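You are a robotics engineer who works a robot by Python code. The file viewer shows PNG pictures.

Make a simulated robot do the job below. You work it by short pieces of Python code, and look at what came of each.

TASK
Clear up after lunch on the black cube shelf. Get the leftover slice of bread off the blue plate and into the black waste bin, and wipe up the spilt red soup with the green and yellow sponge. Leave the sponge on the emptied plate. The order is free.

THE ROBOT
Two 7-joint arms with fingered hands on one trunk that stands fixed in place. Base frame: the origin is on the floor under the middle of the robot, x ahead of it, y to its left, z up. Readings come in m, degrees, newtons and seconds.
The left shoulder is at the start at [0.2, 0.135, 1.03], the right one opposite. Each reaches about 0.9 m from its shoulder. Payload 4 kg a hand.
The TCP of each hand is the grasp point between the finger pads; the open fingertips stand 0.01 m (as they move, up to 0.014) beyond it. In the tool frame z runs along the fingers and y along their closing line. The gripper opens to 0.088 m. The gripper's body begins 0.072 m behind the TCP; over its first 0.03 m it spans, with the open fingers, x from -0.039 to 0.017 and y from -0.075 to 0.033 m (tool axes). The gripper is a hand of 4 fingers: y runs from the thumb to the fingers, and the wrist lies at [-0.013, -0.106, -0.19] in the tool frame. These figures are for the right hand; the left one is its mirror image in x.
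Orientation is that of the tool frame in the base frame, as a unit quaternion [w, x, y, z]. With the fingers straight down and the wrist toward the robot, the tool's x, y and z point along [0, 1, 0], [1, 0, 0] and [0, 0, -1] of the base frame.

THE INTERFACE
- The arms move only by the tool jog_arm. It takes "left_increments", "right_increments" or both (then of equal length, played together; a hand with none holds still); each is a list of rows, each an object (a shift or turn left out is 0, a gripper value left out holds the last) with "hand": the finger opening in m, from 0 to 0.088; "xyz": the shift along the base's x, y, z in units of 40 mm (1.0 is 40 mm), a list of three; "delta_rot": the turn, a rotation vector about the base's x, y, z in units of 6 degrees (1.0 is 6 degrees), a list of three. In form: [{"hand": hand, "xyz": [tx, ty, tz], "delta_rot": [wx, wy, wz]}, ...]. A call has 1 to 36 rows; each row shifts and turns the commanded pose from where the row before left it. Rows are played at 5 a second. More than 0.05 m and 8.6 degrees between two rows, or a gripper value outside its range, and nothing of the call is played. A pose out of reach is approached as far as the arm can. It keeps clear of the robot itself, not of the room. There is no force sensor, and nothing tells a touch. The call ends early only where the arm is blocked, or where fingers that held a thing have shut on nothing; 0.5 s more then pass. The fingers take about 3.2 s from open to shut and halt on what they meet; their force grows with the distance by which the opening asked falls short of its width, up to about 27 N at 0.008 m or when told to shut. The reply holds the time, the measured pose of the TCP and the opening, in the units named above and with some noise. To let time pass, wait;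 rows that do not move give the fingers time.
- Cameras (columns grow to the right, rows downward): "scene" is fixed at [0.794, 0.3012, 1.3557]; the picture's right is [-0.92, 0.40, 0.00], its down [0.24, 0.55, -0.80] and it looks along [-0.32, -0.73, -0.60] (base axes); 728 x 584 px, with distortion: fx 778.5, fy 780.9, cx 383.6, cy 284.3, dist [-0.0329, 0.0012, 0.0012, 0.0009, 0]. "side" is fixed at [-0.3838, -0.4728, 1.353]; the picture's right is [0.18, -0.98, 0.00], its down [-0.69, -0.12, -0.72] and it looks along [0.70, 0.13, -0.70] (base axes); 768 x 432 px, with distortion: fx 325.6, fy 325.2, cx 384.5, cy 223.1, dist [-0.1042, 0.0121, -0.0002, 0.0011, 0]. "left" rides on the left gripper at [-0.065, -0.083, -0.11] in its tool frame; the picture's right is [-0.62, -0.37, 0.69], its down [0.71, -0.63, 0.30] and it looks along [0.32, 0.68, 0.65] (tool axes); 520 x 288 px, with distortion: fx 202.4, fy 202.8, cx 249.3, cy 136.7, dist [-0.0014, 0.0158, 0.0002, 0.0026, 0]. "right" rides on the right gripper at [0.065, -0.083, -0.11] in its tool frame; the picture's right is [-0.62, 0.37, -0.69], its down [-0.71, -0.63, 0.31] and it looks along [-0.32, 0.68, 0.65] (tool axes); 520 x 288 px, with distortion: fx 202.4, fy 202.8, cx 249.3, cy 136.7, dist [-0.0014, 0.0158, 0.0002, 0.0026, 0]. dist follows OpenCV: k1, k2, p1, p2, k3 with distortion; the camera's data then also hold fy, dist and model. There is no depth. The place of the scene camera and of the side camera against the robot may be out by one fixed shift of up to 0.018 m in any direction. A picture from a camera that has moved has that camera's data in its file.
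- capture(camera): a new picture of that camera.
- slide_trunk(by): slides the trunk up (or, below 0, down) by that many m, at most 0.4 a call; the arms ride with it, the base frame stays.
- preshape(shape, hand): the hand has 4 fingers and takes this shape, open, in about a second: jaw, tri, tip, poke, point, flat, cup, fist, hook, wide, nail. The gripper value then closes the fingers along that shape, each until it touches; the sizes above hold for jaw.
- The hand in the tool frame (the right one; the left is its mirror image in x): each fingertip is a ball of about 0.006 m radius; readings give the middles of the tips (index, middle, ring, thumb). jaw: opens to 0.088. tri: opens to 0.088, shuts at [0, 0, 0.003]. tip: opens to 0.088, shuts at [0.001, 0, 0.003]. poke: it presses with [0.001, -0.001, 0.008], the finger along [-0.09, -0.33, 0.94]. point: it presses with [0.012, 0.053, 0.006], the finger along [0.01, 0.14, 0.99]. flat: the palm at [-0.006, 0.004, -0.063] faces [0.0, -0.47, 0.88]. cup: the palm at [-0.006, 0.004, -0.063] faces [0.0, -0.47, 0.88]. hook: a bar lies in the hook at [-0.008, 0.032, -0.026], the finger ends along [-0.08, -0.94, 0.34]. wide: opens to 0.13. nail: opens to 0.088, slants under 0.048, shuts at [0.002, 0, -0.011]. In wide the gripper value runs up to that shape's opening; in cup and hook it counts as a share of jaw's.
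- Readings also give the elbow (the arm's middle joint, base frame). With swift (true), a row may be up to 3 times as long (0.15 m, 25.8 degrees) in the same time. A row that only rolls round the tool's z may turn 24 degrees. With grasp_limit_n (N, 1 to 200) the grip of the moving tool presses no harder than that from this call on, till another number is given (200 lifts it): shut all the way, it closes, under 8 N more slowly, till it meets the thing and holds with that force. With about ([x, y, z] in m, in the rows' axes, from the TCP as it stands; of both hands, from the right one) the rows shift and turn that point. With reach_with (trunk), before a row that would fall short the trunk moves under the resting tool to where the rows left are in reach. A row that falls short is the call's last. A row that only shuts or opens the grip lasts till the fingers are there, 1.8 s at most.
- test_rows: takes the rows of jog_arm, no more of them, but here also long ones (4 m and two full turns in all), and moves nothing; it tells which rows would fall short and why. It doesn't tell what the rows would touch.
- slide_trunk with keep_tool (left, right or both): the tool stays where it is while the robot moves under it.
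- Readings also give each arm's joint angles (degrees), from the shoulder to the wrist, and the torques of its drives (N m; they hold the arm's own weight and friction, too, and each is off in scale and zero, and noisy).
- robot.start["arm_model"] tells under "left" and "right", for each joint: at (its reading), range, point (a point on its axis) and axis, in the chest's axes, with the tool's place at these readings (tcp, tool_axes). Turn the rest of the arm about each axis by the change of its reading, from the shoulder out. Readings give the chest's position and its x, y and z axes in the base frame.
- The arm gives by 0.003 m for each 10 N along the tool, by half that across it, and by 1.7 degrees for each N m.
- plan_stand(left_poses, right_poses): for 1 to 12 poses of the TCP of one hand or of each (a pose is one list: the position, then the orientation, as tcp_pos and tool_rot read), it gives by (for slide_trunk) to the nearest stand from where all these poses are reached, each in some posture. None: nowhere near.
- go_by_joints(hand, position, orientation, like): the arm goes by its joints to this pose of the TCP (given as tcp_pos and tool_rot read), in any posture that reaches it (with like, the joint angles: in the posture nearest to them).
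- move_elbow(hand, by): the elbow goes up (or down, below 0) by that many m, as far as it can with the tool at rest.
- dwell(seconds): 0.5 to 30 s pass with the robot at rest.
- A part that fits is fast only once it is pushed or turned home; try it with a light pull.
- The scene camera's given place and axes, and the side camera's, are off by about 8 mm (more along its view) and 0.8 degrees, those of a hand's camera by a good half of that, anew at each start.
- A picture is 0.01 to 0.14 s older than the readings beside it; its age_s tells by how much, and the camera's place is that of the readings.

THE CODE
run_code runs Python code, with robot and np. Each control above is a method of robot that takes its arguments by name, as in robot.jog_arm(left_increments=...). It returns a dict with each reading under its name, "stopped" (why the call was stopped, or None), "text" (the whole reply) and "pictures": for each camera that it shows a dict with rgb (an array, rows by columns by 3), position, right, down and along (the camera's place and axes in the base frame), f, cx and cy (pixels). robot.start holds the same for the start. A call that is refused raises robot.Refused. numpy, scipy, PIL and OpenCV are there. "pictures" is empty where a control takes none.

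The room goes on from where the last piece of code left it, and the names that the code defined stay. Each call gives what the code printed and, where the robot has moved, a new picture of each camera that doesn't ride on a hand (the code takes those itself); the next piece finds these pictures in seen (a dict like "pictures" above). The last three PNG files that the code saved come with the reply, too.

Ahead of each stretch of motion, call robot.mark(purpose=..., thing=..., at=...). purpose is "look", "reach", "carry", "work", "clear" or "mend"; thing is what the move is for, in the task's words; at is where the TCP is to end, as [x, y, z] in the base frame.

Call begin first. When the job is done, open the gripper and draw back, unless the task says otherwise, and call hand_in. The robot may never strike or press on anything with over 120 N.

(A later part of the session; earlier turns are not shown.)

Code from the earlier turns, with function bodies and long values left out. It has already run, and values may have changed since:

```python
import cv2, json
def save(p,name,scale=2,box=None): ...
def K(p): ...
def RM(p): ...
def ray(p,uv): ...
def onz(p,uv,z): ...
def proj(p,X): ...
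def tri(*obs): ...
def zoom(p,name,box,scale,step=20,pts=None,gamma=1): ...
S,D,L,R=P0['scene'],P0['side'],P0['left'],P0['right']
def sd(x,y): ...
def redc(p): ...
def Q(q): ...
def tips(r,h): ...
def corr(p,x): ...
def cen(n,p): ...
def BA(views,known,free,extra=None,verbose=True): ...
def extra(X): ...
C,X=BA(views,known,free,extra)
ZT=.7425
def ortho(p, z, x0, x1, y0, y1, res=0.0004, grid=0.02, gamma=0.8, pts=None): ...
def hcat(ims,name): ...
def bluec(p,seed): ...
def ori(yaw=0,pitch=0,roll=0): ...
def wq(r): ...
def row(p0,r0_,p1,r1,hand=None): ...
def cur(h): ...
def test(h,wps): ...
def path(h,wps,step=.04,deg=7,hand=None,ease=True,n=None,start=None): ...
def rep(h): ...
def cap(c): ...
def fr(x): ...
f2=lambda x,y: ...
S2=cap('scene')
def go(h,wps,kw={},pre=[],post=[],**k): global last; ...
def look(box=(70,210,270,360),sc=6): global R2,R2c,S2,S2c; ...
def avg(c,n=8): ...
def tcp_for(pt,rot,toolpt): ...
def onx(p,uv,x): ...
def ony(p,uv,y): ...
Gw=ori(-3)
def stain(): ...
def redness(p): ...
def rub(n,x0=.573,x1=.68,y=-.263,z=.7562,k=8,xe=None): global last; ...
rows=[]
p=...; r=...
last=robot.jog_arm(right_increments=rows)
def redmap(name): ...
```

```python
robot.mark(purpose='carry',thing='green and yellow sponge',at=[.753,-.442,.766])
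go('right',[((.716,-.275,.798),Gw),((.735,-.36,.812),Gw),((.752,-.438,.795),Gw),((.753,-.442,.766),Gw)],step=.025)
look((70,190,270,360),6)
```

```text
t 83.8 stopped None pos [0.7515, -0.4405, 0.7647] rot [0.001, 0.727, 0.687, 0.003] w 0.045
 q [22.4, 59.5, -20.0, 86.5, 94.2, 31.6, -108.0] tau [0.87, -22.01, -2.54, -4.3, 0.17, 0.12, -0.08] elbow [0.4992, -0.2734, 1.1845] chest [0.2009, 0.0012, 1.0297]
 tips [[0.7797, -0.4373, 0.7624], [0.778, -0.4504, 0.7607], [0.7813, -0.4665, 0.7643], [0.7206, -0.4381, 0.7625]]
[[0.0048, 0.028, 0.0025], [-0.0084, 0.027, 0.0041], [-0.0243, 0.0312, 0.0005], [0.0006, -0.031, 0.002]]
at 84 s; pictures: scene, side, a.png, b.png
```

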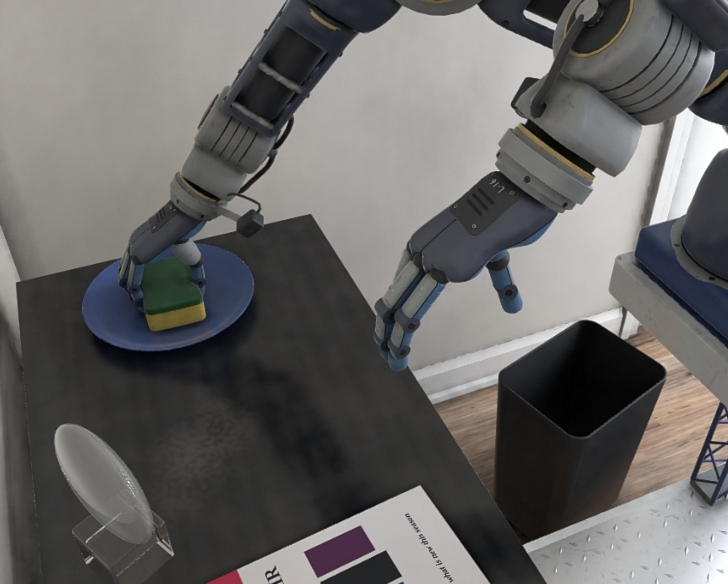

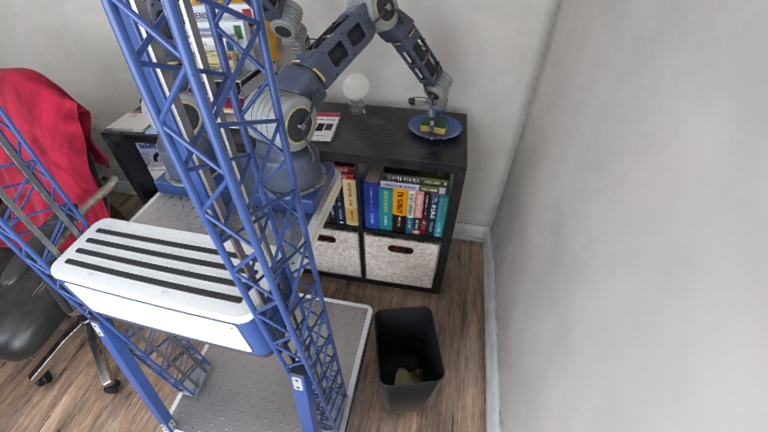

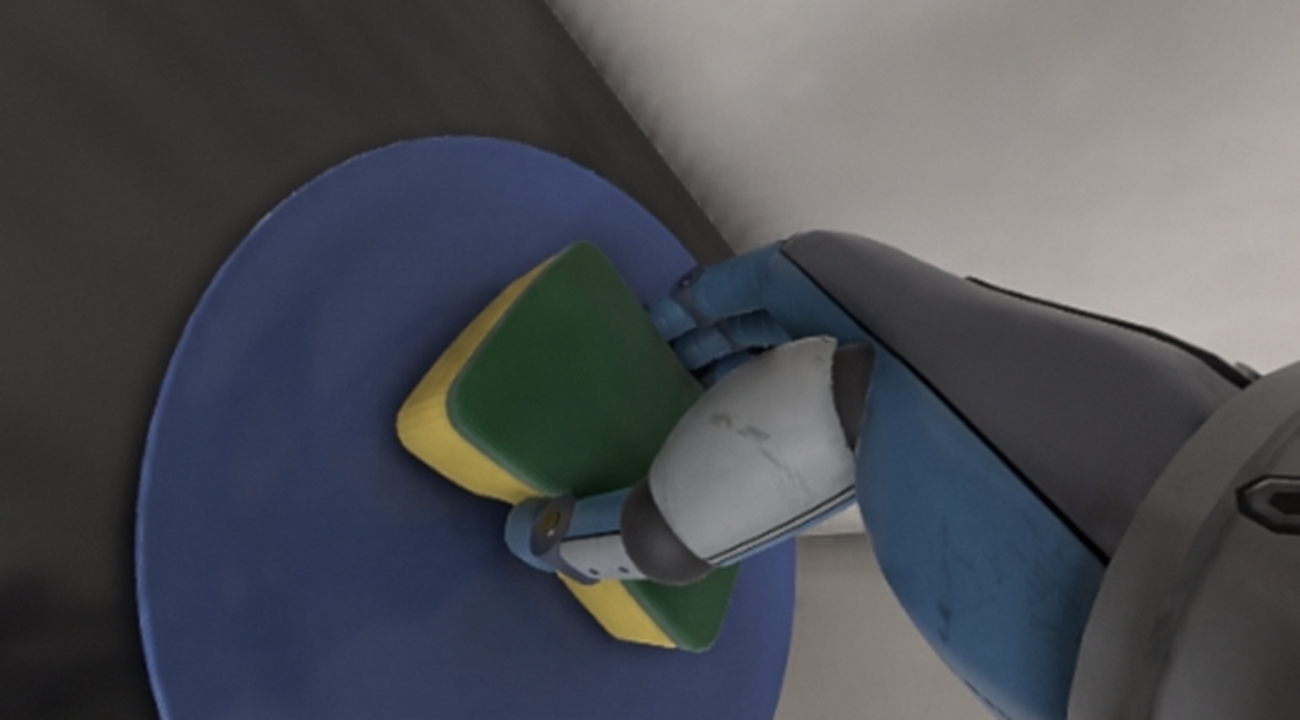

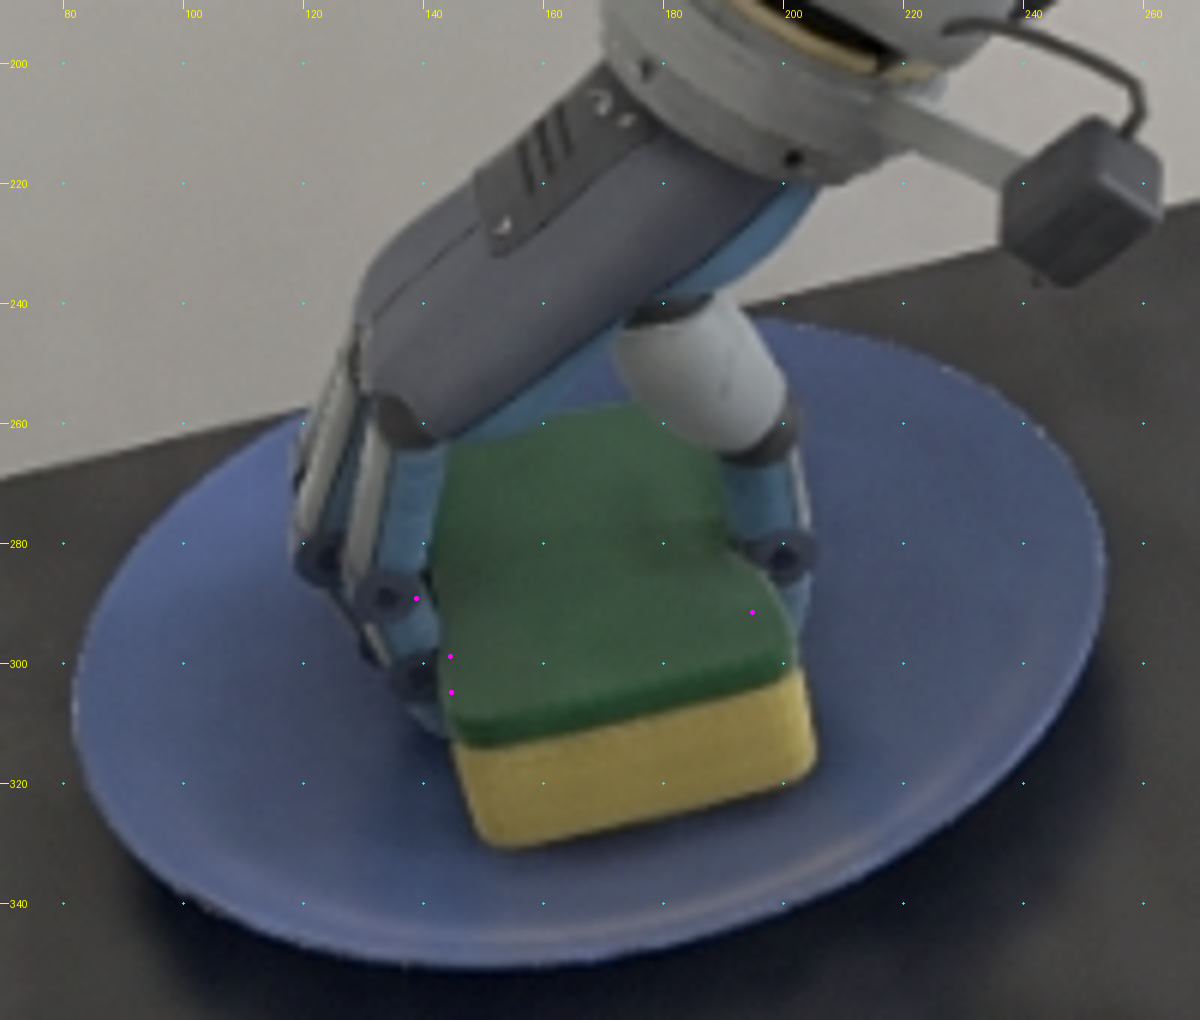

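```python
robot.mark(purpose='clear',thing='green and yellow sponge',at=[.66,-.44,.92])
go('right',[((.750,-.4405,.815),Gw),((.66,-.44,.92),Gw)],step=.03,pre=[{'hand':.086}])
Sa=avg('scene');zoom(Sa,'a.png',(60,220,420,470),3,gamma=.8)
zoom(avg('side'),'b.png',(290,50,510,432),3,gamma=.7)
redmap('c.png');print(redness(Sa))
```

```text
t 87.3 stopped None pos [0.6601, -0.4415, 0.9219] rot [-0.002, 0.724, 0.69, -0.003] w 0.0801
 q [19.9, 35.1, -29.2, 104.0, 76.9, 38.4, -99.1] tau [0.45, -17.56, -2.57, -3.93, 0.11, 0.07, 0.0] elbow [0.4145, -0.2292, 1.307] chest [0.2007, 0.0013, 1.0299]
 tips [[0.7099, -0.4394, 0.9196], [0.7089, -0.4526, 0.918], [0.7082, -0.4663, 0.9216], [0.6099, -0.4392, 0.9212]]
[np.float64(1.9), np.float64(2.2), np.float64(1.8), np.float64(1.9), np.float64(2.0), np.float64(1.3), np.float64(1.3), np.float64(0.9)]
at 87 s; pictures: scene, side, a.png, b.png, c.png
```

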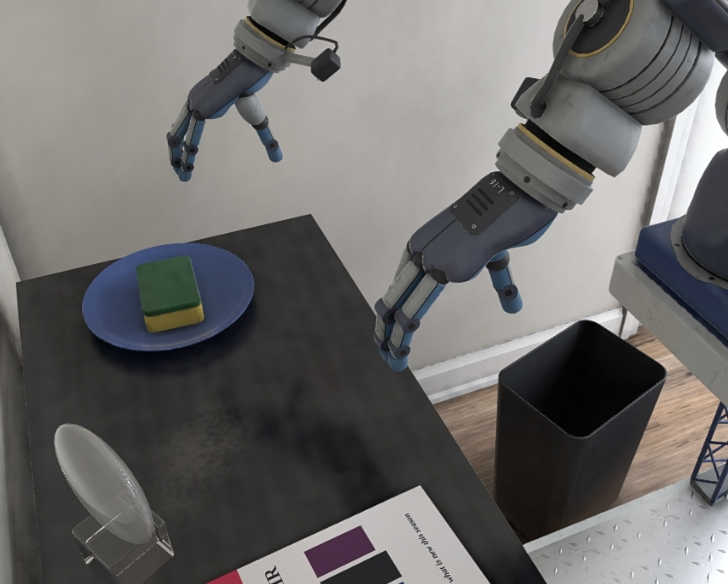

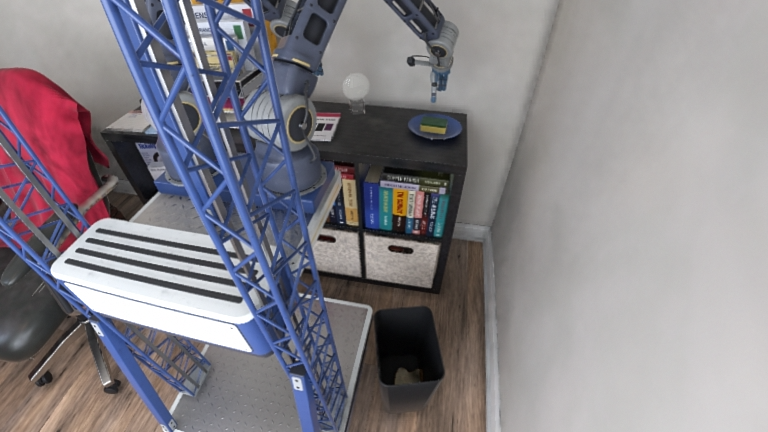

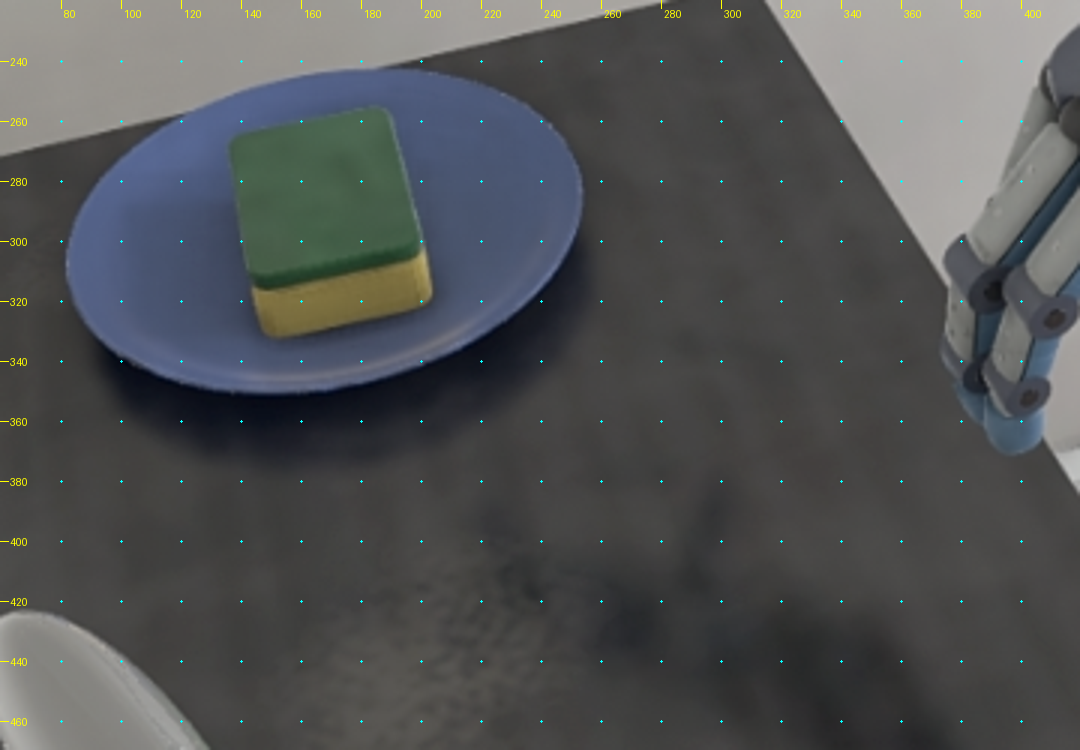

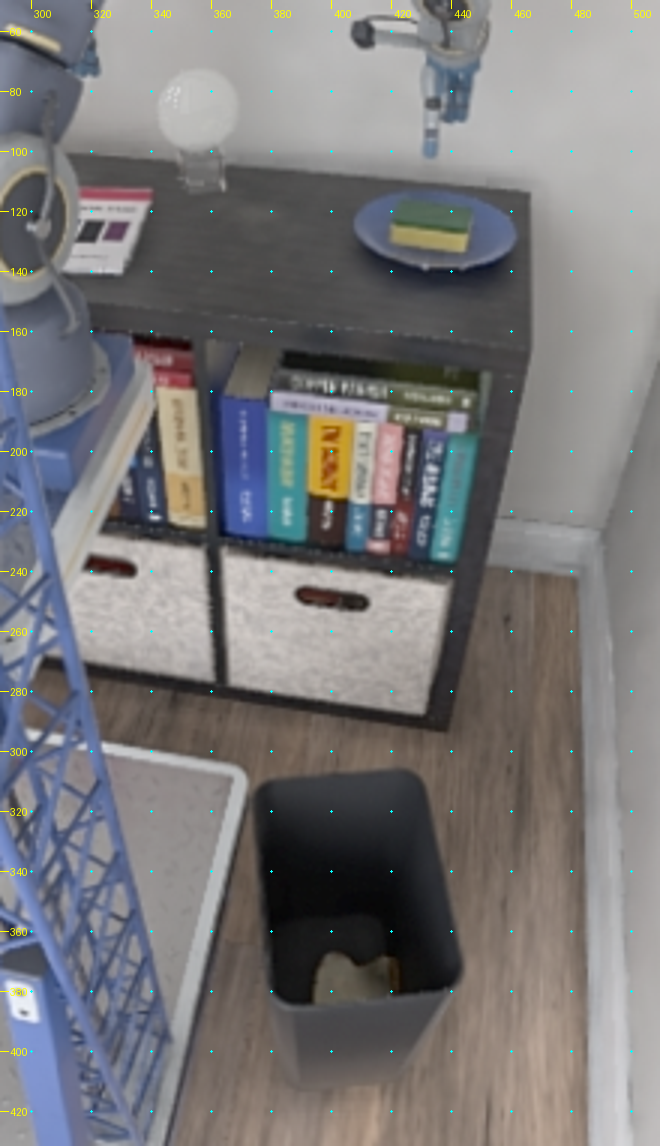

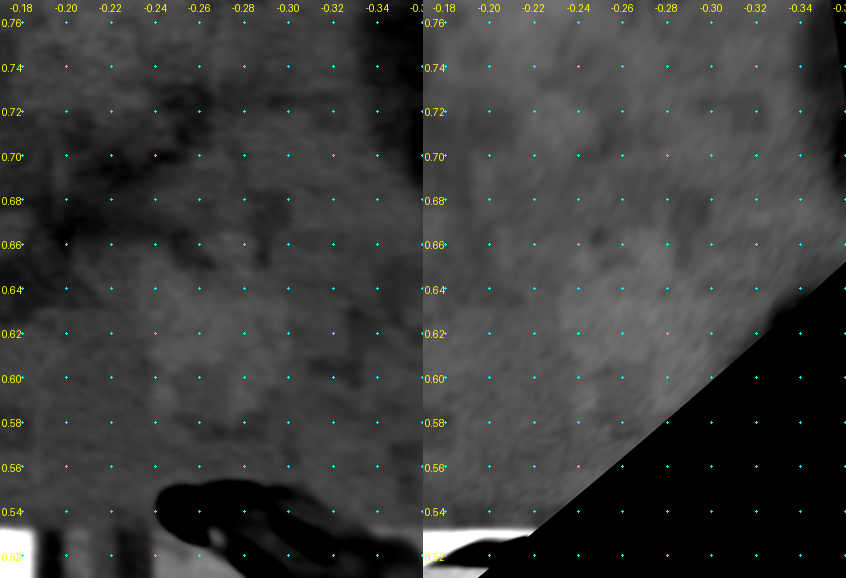

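Request:
hand_in()

```text
Handed in.
```

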